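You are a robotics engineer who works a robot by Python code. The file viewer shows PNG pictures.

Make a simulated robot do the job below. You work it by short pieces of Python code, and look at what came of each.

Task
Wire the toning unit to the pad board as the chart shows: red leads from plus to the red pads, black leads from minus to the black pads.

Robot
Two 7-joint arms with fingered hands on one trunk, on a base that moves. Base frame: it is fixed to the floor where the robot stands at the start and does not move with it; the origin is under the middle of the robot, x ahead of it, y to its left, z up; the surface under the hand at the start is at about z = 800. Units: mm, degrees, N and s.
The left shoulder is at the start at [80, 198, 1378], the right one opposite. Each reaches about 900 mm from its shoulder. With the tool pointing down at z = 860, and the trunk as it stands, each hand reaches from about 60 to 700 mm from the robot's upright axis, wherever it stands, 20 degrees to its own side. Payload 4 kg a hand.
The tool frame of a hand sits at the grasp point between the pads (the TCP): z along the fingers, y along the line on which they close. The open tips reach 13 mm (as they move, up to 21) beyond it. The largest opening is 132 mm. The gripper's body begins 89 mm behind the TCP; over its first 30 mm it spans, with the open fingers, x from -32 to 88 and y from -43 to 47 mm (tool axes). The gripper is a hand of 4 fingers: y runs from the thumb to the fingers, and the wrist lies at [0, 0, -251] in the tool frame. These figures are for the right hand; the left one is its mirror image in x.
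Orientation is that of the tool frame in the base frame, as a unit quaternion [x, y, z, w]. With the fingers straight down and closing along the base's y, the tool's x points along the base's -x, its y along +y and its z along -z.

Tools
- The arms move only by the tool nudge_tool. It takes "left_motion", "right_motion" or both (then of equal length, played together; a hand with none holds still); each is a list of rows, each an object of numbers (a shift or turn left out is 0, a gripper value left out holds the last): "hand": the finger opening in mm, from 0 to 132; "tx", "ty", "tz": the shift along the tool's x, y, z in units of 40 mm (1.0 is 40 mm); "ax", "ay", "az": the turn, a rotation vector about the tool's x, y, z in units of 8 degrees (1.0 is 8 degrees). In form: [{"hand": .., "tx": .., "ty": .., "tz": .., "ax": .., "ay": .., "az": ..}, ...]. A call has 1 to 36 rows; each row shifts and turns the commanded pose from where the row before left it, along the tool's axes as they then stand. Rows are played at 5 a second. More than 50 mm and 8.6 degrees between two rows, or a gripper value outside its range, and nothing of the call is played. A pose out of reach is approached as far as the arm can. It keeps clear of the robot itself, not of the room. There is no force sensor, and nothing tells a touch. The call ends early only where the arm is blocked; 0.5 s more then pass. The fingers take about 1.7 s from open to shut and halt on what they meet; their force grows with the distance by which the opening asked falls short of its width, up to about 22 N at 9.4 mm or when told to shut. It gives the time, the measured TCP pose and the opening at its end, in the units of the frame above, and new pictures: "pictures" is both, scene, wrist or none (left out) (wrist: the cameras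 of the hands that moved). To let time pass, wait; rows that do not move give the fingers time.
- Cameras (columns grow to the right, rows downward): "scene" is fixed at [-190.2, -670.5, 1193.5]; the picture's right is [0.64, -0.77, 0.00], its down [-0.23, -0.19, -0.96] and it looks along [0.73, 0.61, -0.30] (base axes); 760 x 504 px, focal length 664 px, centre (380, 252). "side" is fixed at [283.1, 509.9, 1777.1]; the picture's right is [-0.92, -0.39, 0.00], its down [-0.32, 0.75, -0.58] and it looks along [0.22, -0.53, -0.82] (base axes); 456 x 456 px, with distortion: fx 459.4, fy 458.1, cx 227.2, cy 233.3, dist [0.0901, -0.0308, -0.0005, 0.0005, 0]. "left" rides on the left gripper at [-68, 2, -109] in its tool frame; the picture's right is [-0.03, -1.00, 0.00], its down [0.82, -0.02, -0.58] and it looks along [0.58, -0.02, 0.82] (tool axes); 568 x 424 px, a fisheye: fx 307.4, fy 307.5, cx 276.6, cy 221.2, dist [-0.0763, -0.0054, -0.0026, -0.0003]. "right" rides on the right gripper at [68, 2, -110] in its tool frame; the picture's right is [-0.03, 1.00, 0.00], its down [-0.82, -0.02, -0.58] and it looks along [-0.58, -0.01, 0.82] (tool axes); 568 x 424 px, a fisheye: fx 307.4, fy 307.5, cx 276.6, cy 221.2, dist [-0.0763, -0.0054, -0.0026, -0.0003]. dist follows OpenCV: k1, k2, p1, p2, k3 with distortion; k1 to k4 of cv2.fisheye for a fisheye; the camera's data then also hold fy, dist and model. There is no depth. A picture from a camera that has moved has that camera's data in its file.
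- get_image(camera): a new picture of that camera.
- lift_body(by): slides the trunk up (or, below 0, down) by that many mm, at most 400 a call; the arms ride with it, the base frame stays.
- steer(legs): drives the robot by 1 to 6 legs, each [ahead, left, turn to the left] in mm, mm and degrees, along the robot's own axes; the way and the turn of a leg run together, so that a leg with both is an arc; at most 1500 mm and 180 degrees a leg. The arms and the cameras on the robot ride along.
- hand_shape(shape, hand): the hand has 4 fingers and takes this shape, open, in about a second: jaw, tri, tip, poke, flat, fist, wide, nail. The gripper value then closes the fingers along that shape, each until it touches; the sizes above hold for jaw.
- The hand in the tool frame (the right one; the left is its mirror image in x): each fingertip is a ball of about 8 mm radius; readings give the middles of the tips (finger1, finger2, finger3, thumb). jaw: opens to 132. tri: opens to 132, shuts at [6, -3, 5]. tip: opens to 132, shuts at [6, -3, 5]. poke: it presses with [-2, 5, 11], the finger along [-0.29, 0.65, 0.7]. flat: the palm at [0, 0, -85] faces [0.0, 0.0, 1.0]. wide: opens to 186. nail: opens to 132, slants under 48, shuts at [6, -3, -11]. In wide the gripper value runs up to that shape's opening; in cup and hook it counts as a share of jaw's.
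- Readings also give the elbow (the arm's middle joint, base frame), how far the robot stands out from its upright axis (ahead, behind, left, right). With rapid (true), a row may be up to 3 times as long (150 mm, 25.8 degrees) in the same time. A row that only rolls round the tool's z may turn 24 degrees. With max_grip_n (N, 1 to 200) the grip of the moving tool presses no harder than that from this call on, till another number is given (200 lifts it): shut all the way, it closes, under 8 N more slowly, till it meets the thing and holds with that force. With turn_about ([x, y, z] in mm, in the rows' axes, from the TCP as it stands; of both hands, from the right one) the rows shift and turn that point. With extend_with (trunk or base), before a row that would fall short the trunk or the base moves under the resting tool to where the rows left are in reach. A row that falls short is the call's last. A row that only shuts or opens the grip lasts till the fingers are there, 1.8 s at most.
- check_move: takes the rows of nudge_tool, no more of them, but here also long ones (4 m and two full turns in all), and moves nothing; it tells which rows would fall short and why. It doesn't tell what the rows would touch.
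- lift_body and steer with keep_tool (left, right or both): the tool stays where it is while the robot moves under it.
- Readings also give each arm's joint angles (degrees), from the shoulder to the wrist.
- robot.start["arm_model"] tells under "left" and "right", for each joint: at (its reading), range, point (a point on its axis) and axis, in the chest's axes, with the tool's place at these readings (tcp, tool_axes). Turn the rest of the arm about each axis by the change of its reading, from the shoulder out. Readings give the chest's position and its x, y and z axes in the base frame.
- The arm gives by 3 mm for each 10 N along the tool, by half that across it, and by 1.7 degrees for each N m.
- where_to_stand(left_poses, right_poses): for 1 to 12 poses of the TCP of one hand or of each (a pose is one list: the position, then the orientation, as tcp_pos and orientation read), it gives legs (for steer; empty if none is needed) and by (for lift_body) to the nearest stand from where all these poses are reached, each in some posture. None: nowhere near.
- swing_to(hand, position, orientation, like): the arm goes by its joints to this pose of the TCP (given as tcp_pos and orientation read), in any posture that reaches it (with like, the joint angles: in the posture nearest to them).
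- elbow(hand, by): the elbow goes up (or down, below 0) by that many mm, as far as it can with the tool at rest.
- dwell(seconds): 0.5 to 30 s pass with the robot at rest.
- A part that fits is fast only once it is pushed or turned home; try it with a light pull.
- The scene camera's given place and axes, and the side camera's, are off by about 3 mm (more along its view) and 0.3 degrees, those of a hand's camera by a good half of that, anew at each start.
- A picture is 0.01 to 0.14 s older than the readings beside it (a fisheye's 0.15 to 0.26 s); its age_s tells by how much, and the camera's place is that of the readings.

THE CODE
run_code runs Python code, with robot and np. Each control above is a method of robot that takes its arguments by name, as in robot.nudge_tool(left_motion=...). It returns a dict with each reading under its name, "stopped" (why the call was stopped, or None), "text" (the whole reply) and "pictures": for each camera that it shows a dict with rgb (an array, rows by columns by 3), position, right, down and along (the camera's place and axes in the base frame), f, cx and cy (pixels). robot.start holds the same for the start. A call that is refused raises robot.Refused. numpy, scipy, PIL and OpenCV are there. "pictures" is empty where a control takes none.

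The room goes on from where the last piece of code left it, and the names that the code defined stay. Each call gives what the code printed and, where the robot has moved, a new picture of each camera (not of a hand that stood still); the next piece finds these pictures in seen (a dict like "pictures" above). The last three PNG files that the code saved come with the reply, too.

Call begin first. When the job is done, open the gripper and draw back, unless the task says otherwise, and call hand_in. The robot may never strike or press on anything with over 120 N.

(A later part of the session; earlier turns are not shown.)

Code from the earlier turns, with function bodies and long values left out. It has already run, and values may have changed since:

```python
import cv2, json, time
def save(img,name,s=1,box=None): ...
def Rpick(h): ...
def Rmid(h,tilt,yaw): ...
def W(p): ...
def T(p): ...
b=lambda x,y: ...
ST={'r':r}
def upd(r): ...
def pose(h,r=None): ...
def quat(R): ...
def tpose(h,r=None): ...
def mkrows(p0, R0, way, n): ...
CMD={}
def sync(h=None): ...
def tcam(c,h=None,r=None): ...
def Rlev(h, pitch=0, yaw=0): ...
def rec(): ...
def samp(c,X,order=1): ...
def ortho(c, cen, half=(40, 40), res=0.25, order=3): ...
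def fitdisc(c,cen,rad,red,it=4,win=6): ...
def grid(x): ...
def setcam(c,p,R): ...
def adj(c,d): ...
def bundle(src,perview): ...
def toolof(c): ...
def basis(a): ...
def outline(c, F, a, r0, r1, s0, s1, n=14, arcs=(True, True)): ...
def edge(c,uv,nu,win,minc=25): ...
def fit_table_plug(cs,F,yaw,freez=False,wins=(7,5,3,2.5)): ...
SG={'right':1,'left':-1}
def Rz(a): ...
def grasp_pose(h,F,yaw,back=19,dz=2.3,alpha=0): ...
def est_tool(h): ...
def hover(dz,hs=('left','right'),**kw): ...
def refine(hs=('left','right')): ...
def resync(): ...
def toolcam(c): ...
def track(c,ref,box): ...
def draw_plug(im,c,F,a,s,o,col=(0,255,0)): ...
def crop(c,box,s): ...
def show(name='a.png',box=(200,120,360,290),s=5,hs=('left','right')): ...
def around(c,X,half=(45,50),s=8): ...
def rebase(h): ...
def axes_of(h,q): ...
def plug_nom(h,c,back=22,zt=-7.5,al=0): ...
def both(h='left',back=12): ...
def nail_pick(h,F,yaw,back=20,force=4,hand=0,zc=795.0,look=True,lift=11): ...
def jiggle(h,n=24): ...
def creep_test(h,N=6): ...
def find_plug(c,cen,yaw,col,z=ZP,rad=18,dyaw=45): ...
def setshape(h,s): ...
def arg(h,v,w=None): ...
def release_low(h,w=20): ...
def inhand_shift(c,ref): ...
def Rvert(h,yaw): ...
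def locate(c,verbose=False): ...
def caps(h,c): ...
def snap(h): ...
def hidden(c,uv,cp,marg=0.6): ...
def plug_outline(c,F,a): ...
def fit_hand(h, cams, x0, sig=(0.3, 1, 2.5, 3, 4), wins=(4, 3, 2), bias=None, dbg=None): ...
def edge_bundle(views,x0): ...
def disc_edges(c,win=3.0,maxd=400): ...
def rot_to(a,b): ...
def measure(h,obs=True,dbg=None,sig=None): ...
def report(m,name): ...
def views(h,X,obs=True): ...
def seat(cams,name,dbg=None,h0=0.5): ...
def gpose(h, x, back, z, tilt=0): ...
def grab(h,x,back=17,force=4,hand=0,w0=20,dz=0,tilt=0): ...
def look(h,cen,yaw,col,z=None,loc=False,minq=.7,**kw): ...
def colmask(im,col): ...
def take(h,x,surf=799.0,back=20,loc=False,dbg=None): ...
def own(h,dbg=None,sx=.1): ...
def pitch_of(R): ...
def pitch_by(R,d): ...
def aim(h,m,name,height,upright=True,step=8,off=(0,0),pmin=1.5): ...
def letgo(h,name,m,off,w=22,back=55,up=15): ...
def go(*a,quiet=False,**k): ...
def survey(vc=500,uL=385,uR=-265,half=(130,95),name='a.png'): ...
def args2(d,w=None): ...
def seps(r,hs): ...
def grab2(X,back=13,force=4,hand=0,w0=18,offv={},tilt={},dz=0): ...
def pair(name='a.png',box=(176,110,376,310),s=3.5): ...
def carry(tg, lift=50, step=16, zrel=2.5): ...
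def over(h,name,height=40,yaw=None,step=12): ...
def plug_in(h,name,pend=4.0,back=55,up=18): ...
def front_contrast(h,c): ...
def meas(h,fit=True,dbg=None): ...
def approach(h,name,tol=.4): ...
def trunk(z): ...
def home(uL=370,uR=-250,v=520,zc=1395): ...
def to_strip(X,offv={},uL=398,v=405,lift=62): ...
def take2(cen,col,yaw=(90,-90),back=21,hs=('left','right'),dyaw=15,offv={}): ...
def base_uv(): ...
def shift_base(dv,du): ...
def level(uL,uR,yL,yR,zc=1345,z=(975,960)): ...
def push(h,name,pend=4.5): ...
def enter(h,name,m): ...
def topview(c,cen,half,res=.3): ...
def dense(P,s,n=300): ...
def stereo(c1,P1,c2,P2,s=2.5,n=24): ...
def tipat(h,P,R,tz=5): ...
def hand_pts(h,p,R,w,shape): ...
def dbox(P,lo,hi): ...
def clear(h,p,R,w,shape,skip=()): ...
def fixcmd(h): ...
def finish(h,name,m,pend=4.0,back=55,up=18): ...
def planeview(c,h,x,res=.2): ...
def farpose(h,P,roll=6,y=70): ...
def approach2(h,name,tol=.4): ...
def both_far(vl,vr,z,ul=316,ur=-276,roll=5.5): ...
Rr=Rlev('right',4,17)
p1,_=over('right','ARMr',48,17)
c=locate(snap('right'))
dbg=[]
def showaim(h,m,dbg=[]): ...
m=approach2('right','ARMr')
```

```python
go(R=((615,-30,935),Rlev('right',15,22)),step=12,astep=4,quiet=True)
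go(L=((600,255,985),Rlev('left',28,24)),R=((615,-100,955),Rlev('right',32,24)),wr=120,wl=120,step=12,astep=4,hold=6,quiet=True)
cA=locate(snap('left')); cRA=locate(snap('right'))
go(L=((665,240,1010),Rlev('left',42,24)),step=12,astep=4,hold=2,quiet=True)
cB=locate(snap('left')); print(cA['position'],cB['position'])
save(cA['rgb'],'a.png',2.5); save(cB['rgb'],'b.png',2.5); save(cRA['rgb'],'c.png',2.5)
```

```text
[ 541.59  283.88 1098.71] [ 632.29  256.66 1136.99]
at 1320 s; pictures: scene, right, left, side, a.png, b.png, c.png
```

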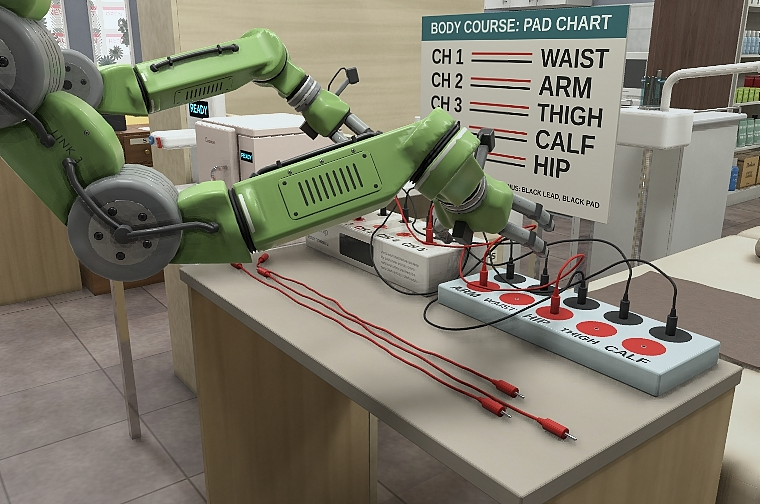

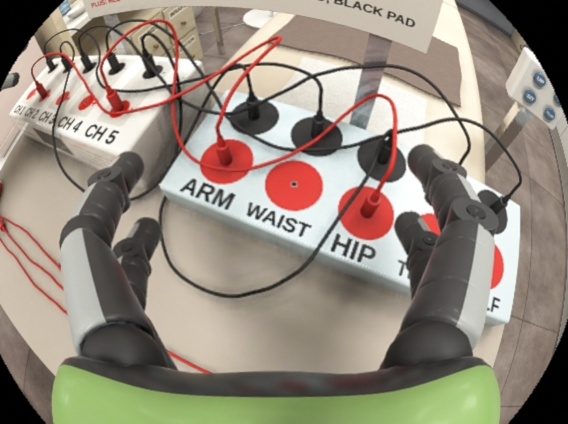

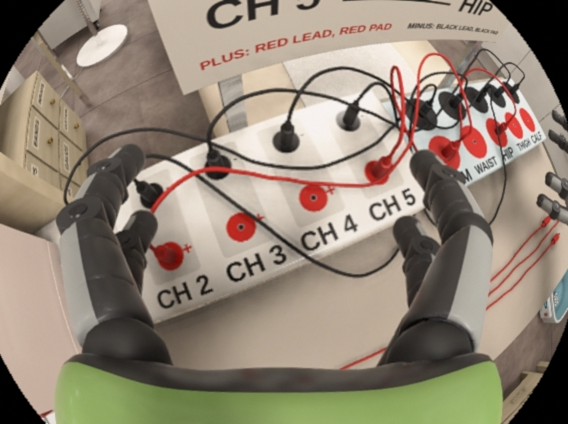

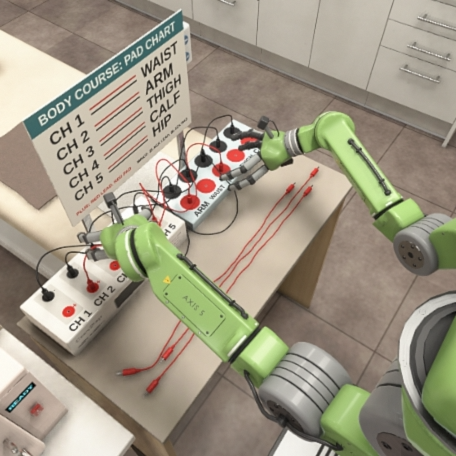

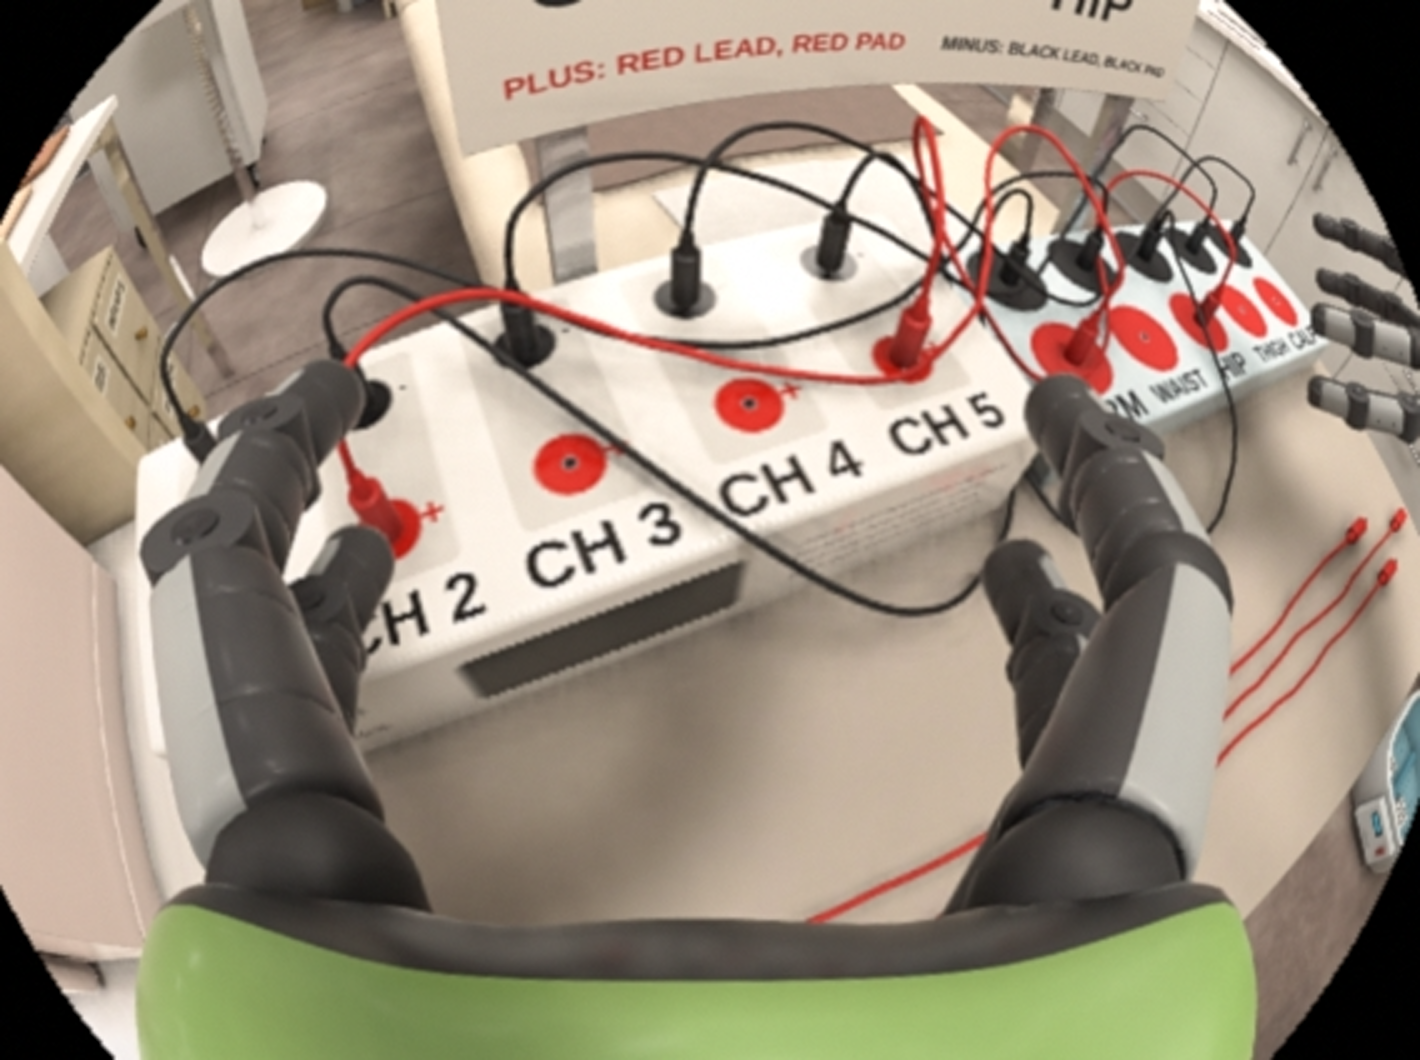

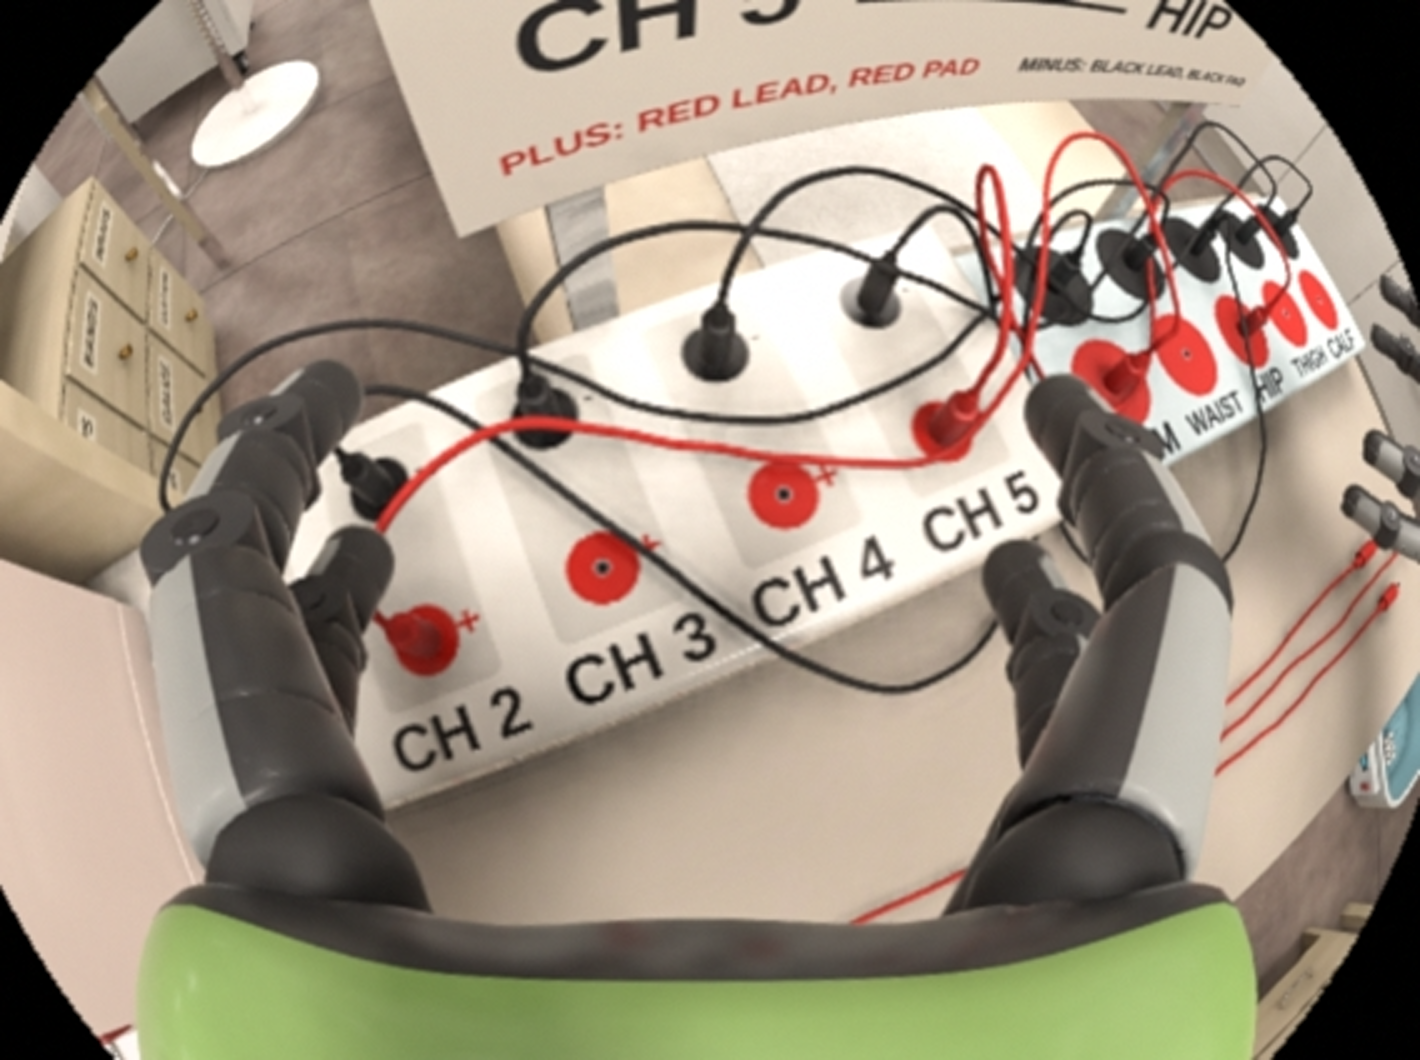

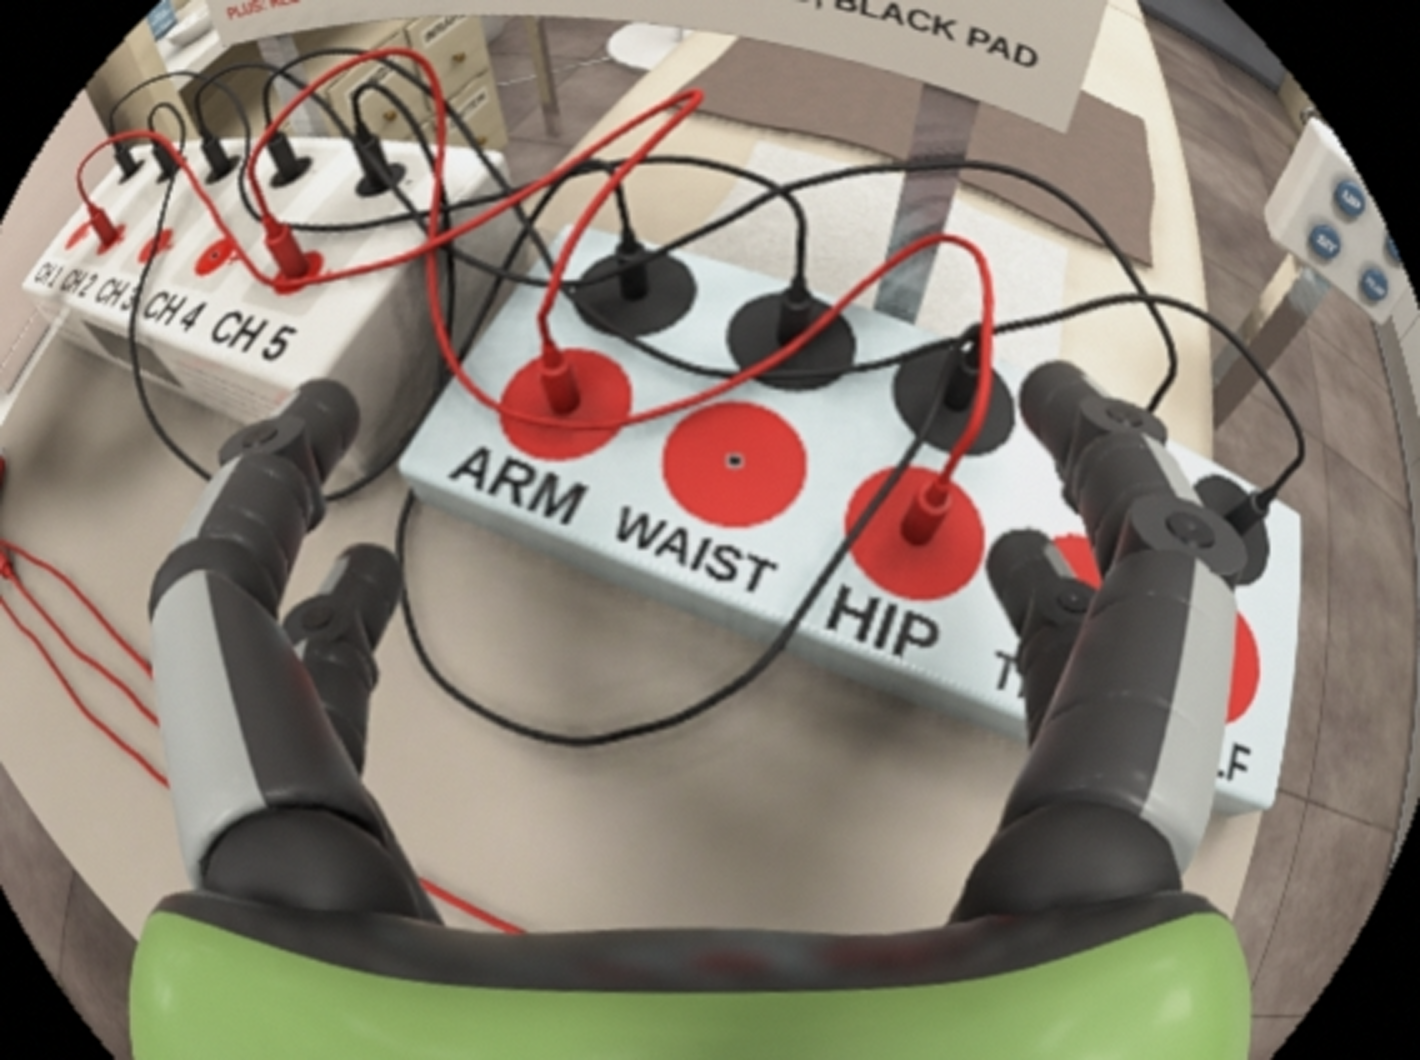

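```python
go(L=((595,320,985),Rlev('left',32,28)),R=((595,-100,955),Rlev('right',32,32)),step=18,astep=4,quiet=True)
shift_base(30,-108)
home(385,-250,490)
cs=survey(490,385,-265,(90,90))
```

```text
base [23.06 50.28] -12.5
at 1335 s; pictures: scene, right, left, side, a.png
```

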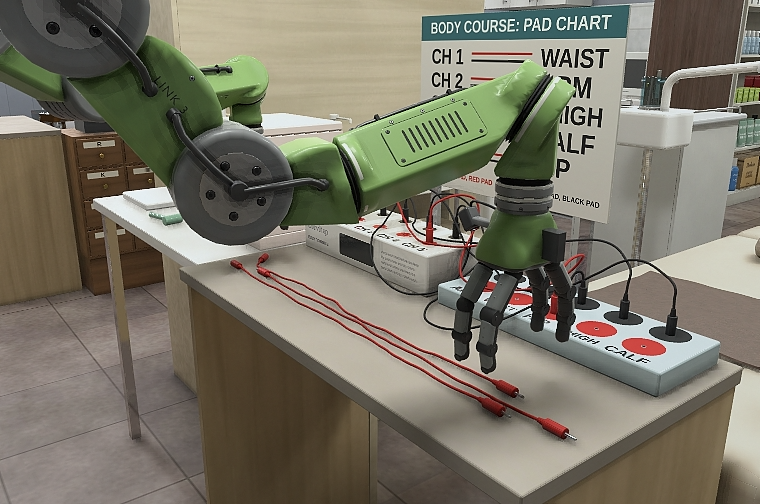

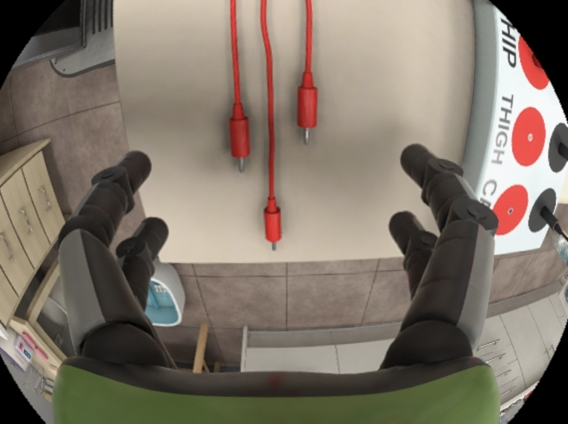

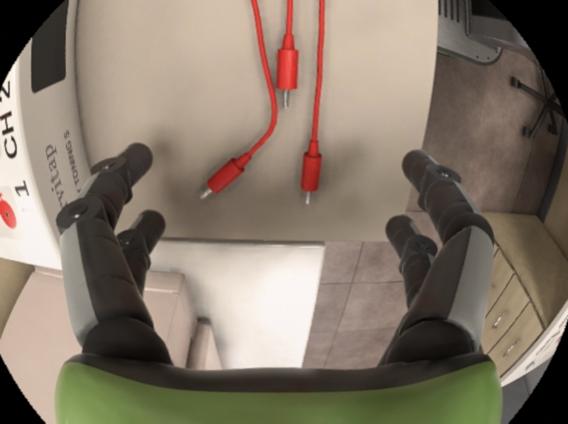

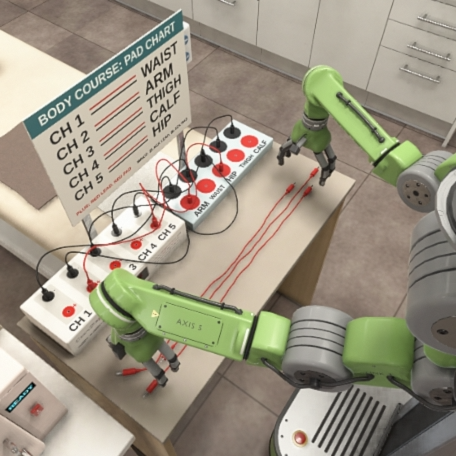

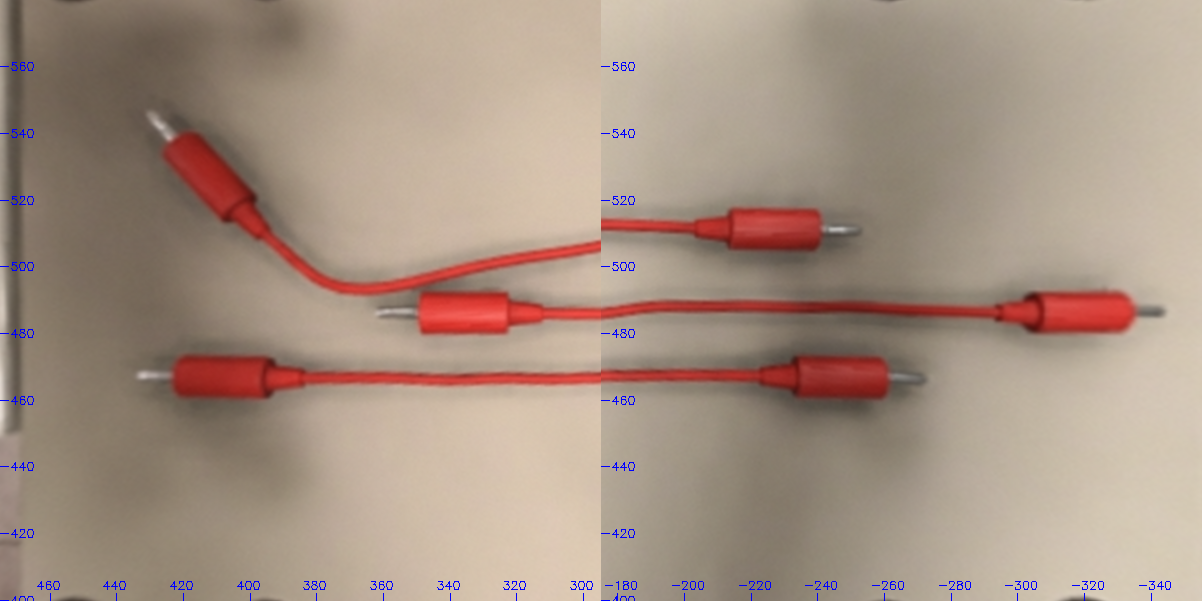

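```python
go(L=((467,399,868),Rpick('left')),R=((466,-238,868),Rpick('right')),wl=80,wr=80,step=14,hold=4,quiet=True)
X={'left':look('left',np.array([467.,407.5]),90,'r',rad=6,dyaw=9),'right':look('right',np.array([466.5,-247]),-90,'r',rad=6,dyaw=9)}
offv={'left':-1,'right':-1.5}
grab2(X,back=11,offv=offv,dz=-.6); pair('c.png')
sp=seps(ST['r'],SG); assert all(22<sp[h][0]<27 for h in SG)
cen=to_strip(X,offv,v=412,lift=25); print(cen)
take2(cen,'r'); pair()
```

```text
left plug [465.6  419.9  805.    88.96] True 1.0 0.44 d [-0.67 -1.19 -0.66]
right plug [ 465.76 -259.44  805.    -91.74] True 1.0 0.25 d [-0.44  0.49  0.27]
z before {'left': np.float64(1.0), 'right': np.float64(1.8)} after {'left': np.float64(1.5), 'right': np.float64(2.0)} A,B {'left': (23.9, 14.3), 'right': (23.4, 14.0)}
carried {'left': (23.9, 12.8), 'right': (23.4, 14.0)}
{'left': (412, np.float64(385.0)), 'right': (412, np.float64(-268.34391552737645))}
left plug [411.98 397.53 805.    90.46] True 1.0 0.49 d [-0.08 -0.35  1.53]
right plug [ 413.65 -282.01  805.    -89.85] True 1.0 0.17 d [ 0.12 -0.95  0.56]
z before {'left': np.float64(1.6), 'right': np.float64(0.2)} after {'left': np.float64(0.4), 'right': np.float64(0.3)} A,B {'left': (24.0, 14.0), 'right': (24.8, 14.4)}
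left in hand [38.18  0.27 -8.41 -0.7  -0.01] [26]
right in hand [-38.48   0.75  -8.42   2.44  -0.01] [26]
left in hand [38.17  0.26 -7.79 -0.85  2.78] [34] pinch z -8.77
right in hand [-38.46   0.75  -7.85   1.86   4.06] [35] pinch z -9.31
at 1366 s; pictures: scene, right, left, side, c.png, b.png, a.png
```

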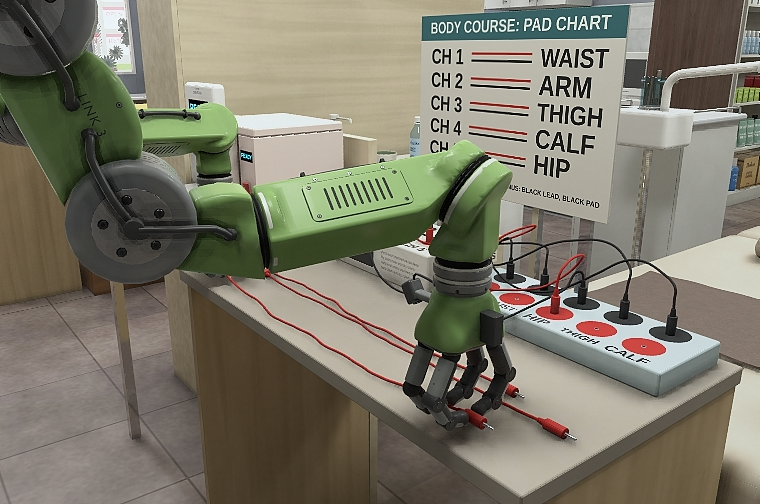

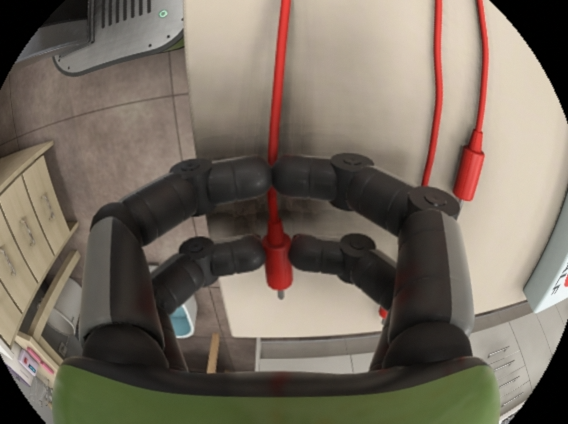

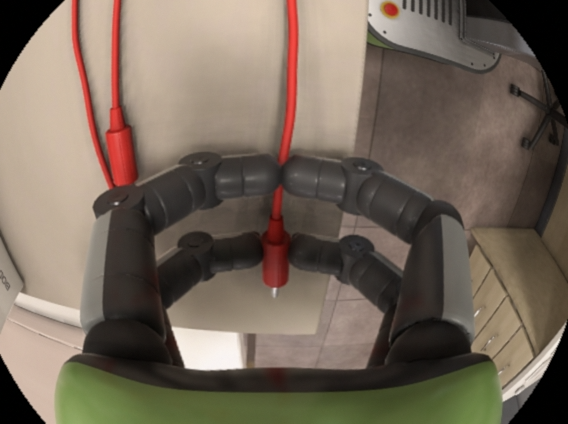

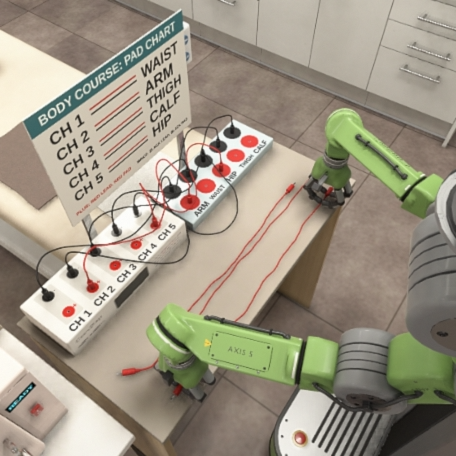

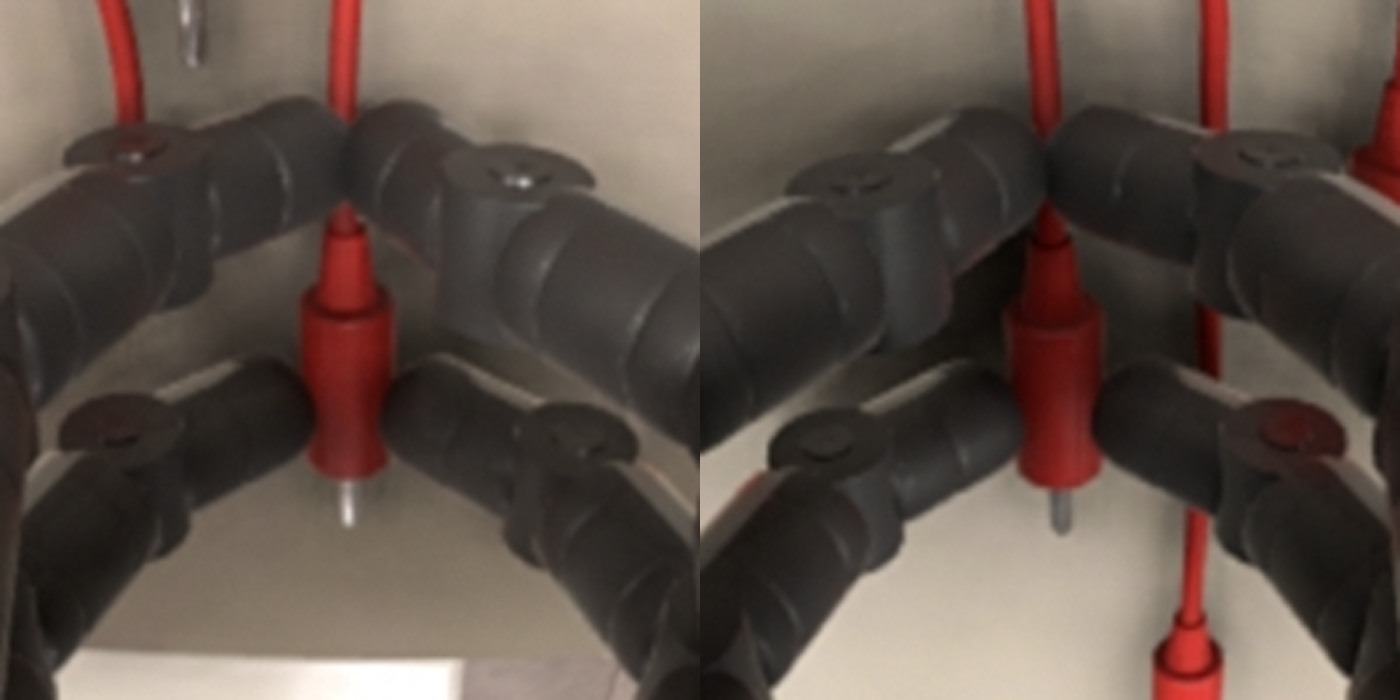

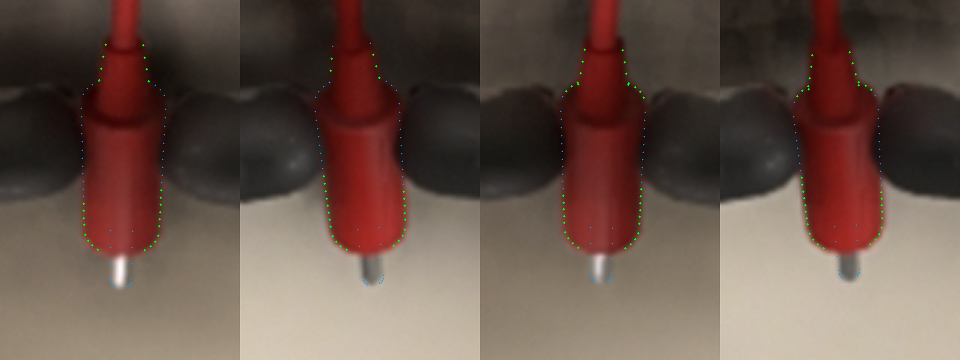

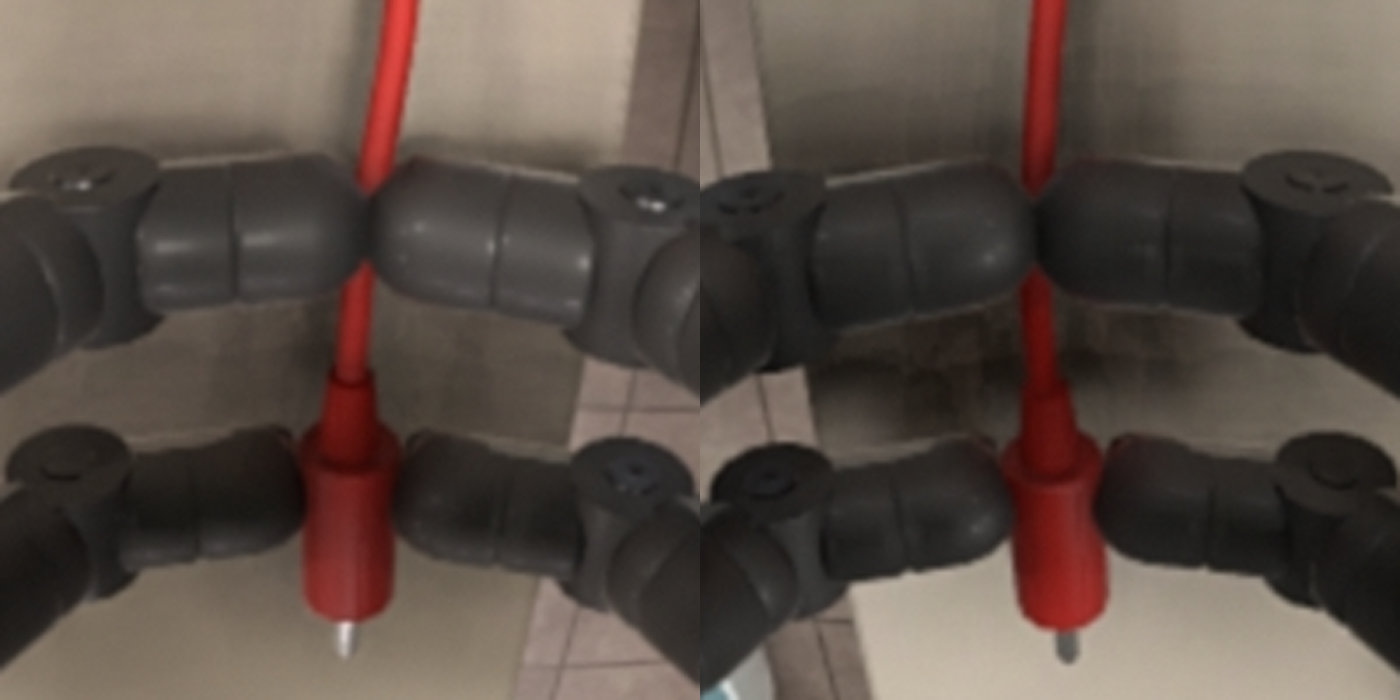

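```python
level(295,-170,14,14)
shift_base(-33,-100)
dbg=[]; own('left',dbg); own('right',dbg)
Rl=Rlev('left',4,10); Rr=Rlev('right',5,10)
pL,_=over('left','4r',30,10)
go(L=[((660,192,970),Rl),(pL-[12,0,0],Rl)],R=[((650,-278,960),Rr),((680,-282,950),Rr)],step=9,astep=3,hold=2)
own('left',dbg); save(np.hstack(dbg),'b.png',.6)
c=locate(snap('left')); save(c['rgb'],'a.png',2.5); print(c['nedge'],clear('left',*CMD['left'],3,'nail'),front_contrast('left',c))
```

```text
left at [631.3 295.3 973.8] err [ 1.3  0.3 -1.2] [-0.1  0.1 -0.1] w 4.0 q [21, -36, 61, 59, 94, -40, 12] zc 1346.2
right at [ 629.  -169.9  961.2] err [-1.   0.1  1.2] [ 0.1 -0.3  0.2] w 3.1 q [16, -19, 22, 89, 82, -37, 25] zc 1346.2
base [ -9.89 -51.05] -12.6
left in hand [38.15  0.28 -6.63 -0.56  4.2 ] [33] pinch z -8.11
right in hand [-38.45   0.75  -6.21   2.05   4.97] [33] pinch z -7.98
left at [693.9 186.7 953.6] err [ 0.9 -0.5  0.1] [ 0. -0. -0.] w 4.0 q [12, -9, 40, 51, 107, -27, -6] zc 1346.7
right at [ 680.4 -281.   950.4] err [0.4 1.  0.4] [ 0.2 -0.1  0.1] w 3.1 q [12, -1, 13, 75, 90, -26, 12] zc 1346.7
left in hand [38.14  0.19 -6.51 -0.9   4.17] [33] pinch z -7.98
231 {} (np.float32(47.194584), np.float32(110.68567))
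at 1390 s; pictures: scene, right, left, side, b.png, a.png
```

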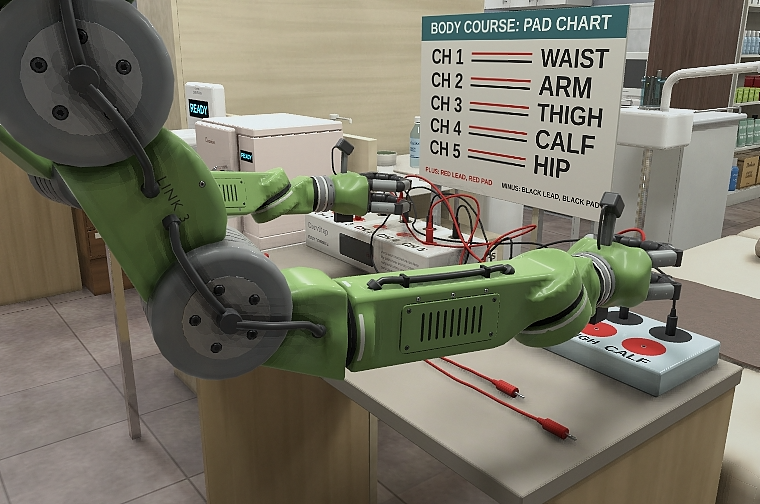

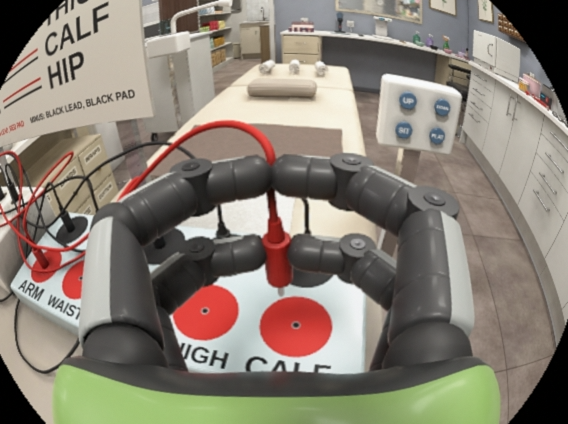

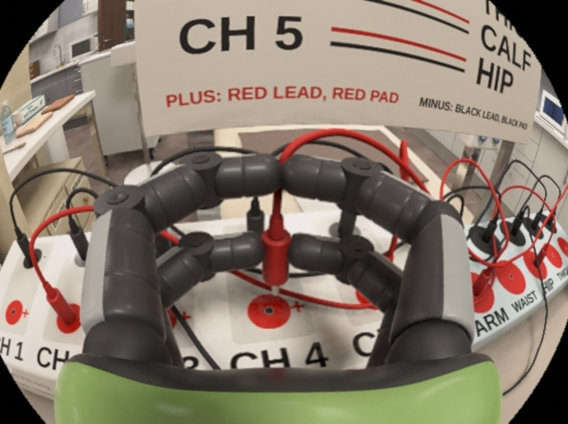

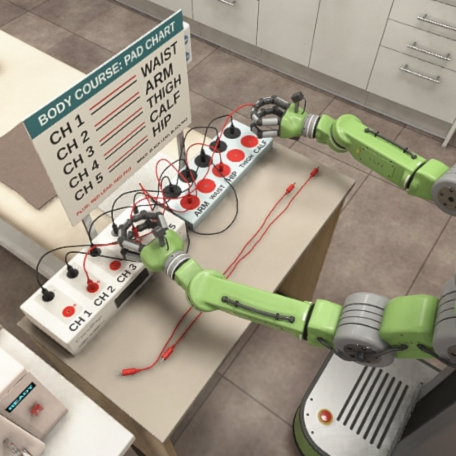

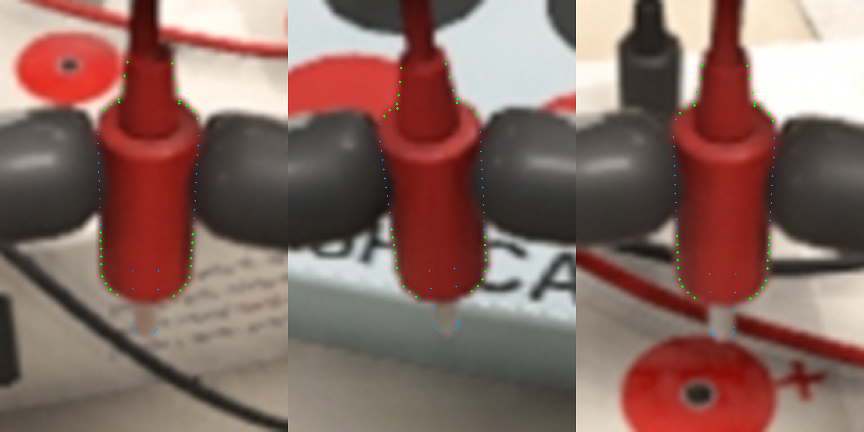

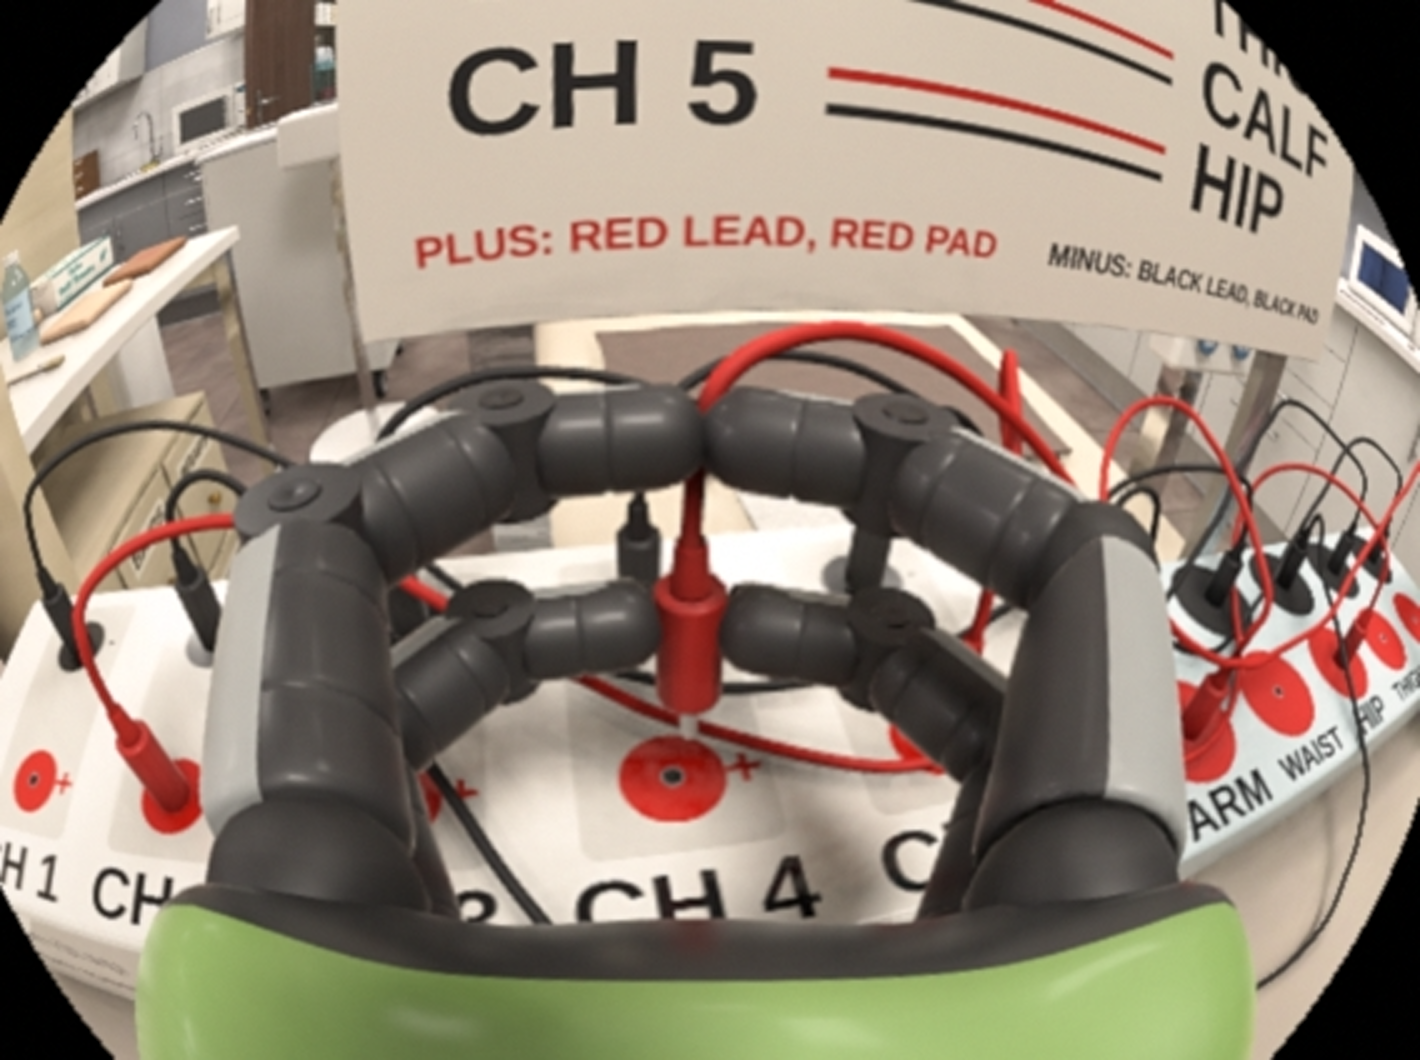

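```python
S3=stereo(c,[(410,585),(450,605),(580,678),(650,708),(720,732),(800,757),(870,768),(930,765)],cB,[(385,520),(450,455),(530,425),(600,428),(700,445),(790,457),(870,463),(950,455),(1000,405)],n=16); print(S3.round(1))
```

```text
[[730.4 248.6 909.7]
 [726.  240.1 907.3]
 [722.6 232.5 903.7]
 [720.1 225.3 898.9]
 [717.4 218.  894.3]
 [714.5 210.6 890.2]
 [711.4 202.8 886.6]
 [707.4 195.  884.6]
 [704.1 186.9 882.3]
 [700.7 178.7 880.2]
 [697.3 170.5 877.9]
 [694.6 161.7 874.7]
 [691.1 153.  873.2]
 [687.9 143.9 872.4]
 [684.6 135.  873.5]
 [682.3 125.7 875.2]]
at 1390 s; pictures: none, as the robot has not moved
```

```python
m=approach2('left','4r'); showaim('left',m); print(clear('left',*CMD['left'],3,'nail'))
```

```text
tip-sock [-7.49 -2.05 28.41] tilt [-0.22 -0.89] x [38.14  0.19 -6.51 -0.9   4.17] None 233
tip-sock [ 0.03 -0.35  2.94] tilt [-0.11  0.22] x [38.14  0.19 -6.51 -0.9   4.17] None 276
{'5r': 21.4}
at 1395 s; pictures: scene, left, side, b.png
```

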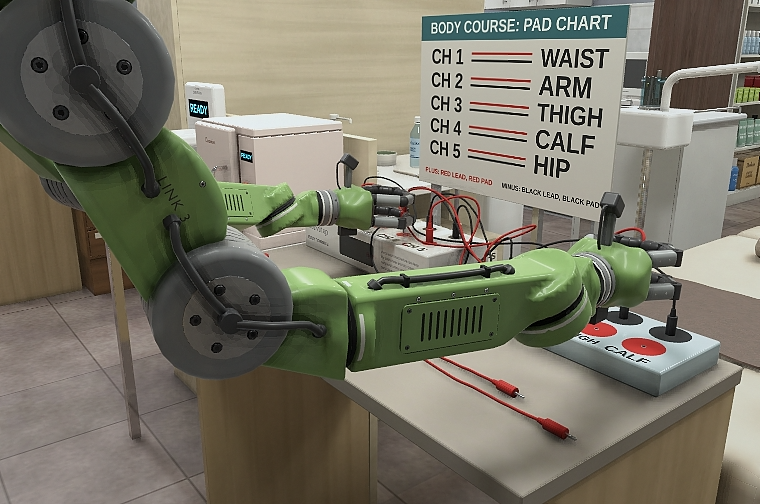

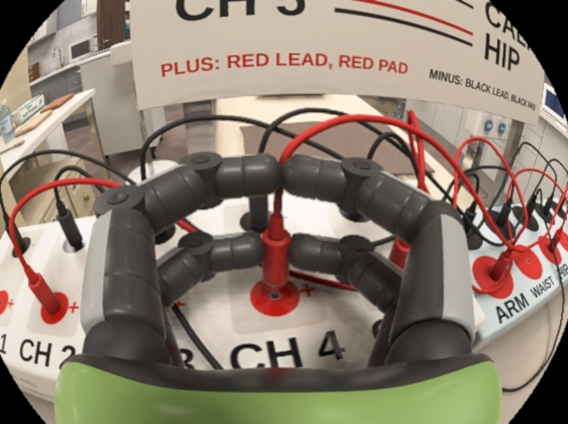

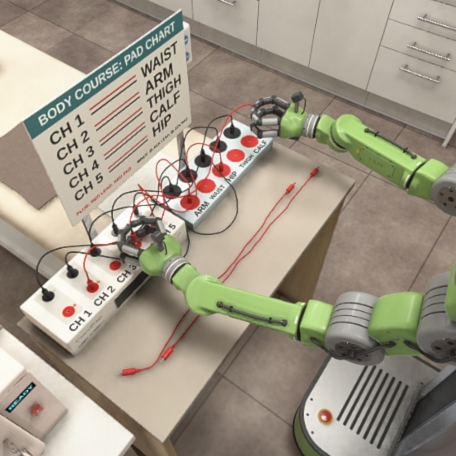

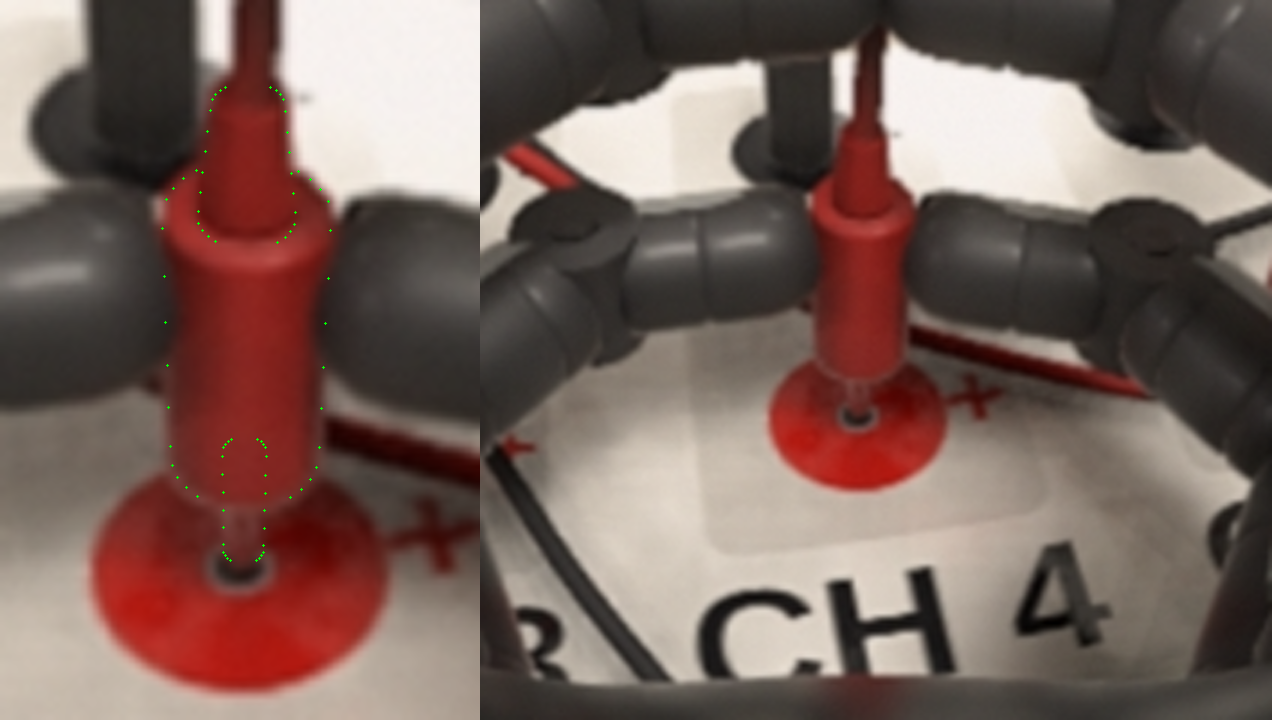

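```python
save(finish('left','4r',m),'a.png')
go(L=((605,205,975),Rlev('left',20,18)),step=12,astep=3,quiet=True)
dbg=[]
go(R=over('right','CALFr',46),step=8,hold=1,quiet=True); own('right',dbg)
go(R=over('right','CALFr',36),step=8,hold=1,quiet=True); own('right',dbg)
m=approach2('right','CALFr'); showaim('right',m,dbg)
```

```text
enter: rigid tip-sock [-0.24 -0.62 -3.73] refit [-0.33 -0.24 -3.74] [-0.    0.2   0.1   0.61 -1.12]
push (depth,lag): [(6.2, 0.9), (7.4, 2.1), (8.4, 3.6), (9.4, 5.1), (12.8, 4.2), (13.9, 4.7), (14.2, 5.8)]
light pull: rose 0.73
seat 4r [-0.09  0.54 -0.1  -0.02 -0.13] [55]
right in hand [-38.44   1.3   -6.56   3.07   3.36] [33] pinch z -7.76
right in hand [-38.43   0.71  -6.13   1.93   4.67] [33] pinch z -7.8
tip-sock [ 0.99  1.35 34.76] tilt [ 0.04 -1.74] x [-38.43   0.71  -6.13   1.93   4.67] None 234
tip-sock [0.06 0.06 2.8 ] tilt [ 0.03 -0.1 ] x [-38.43   0.71  -6.13   1.93   4.67] None 225
at 1418 s; pictures: scene, right, left, side, a.png
```

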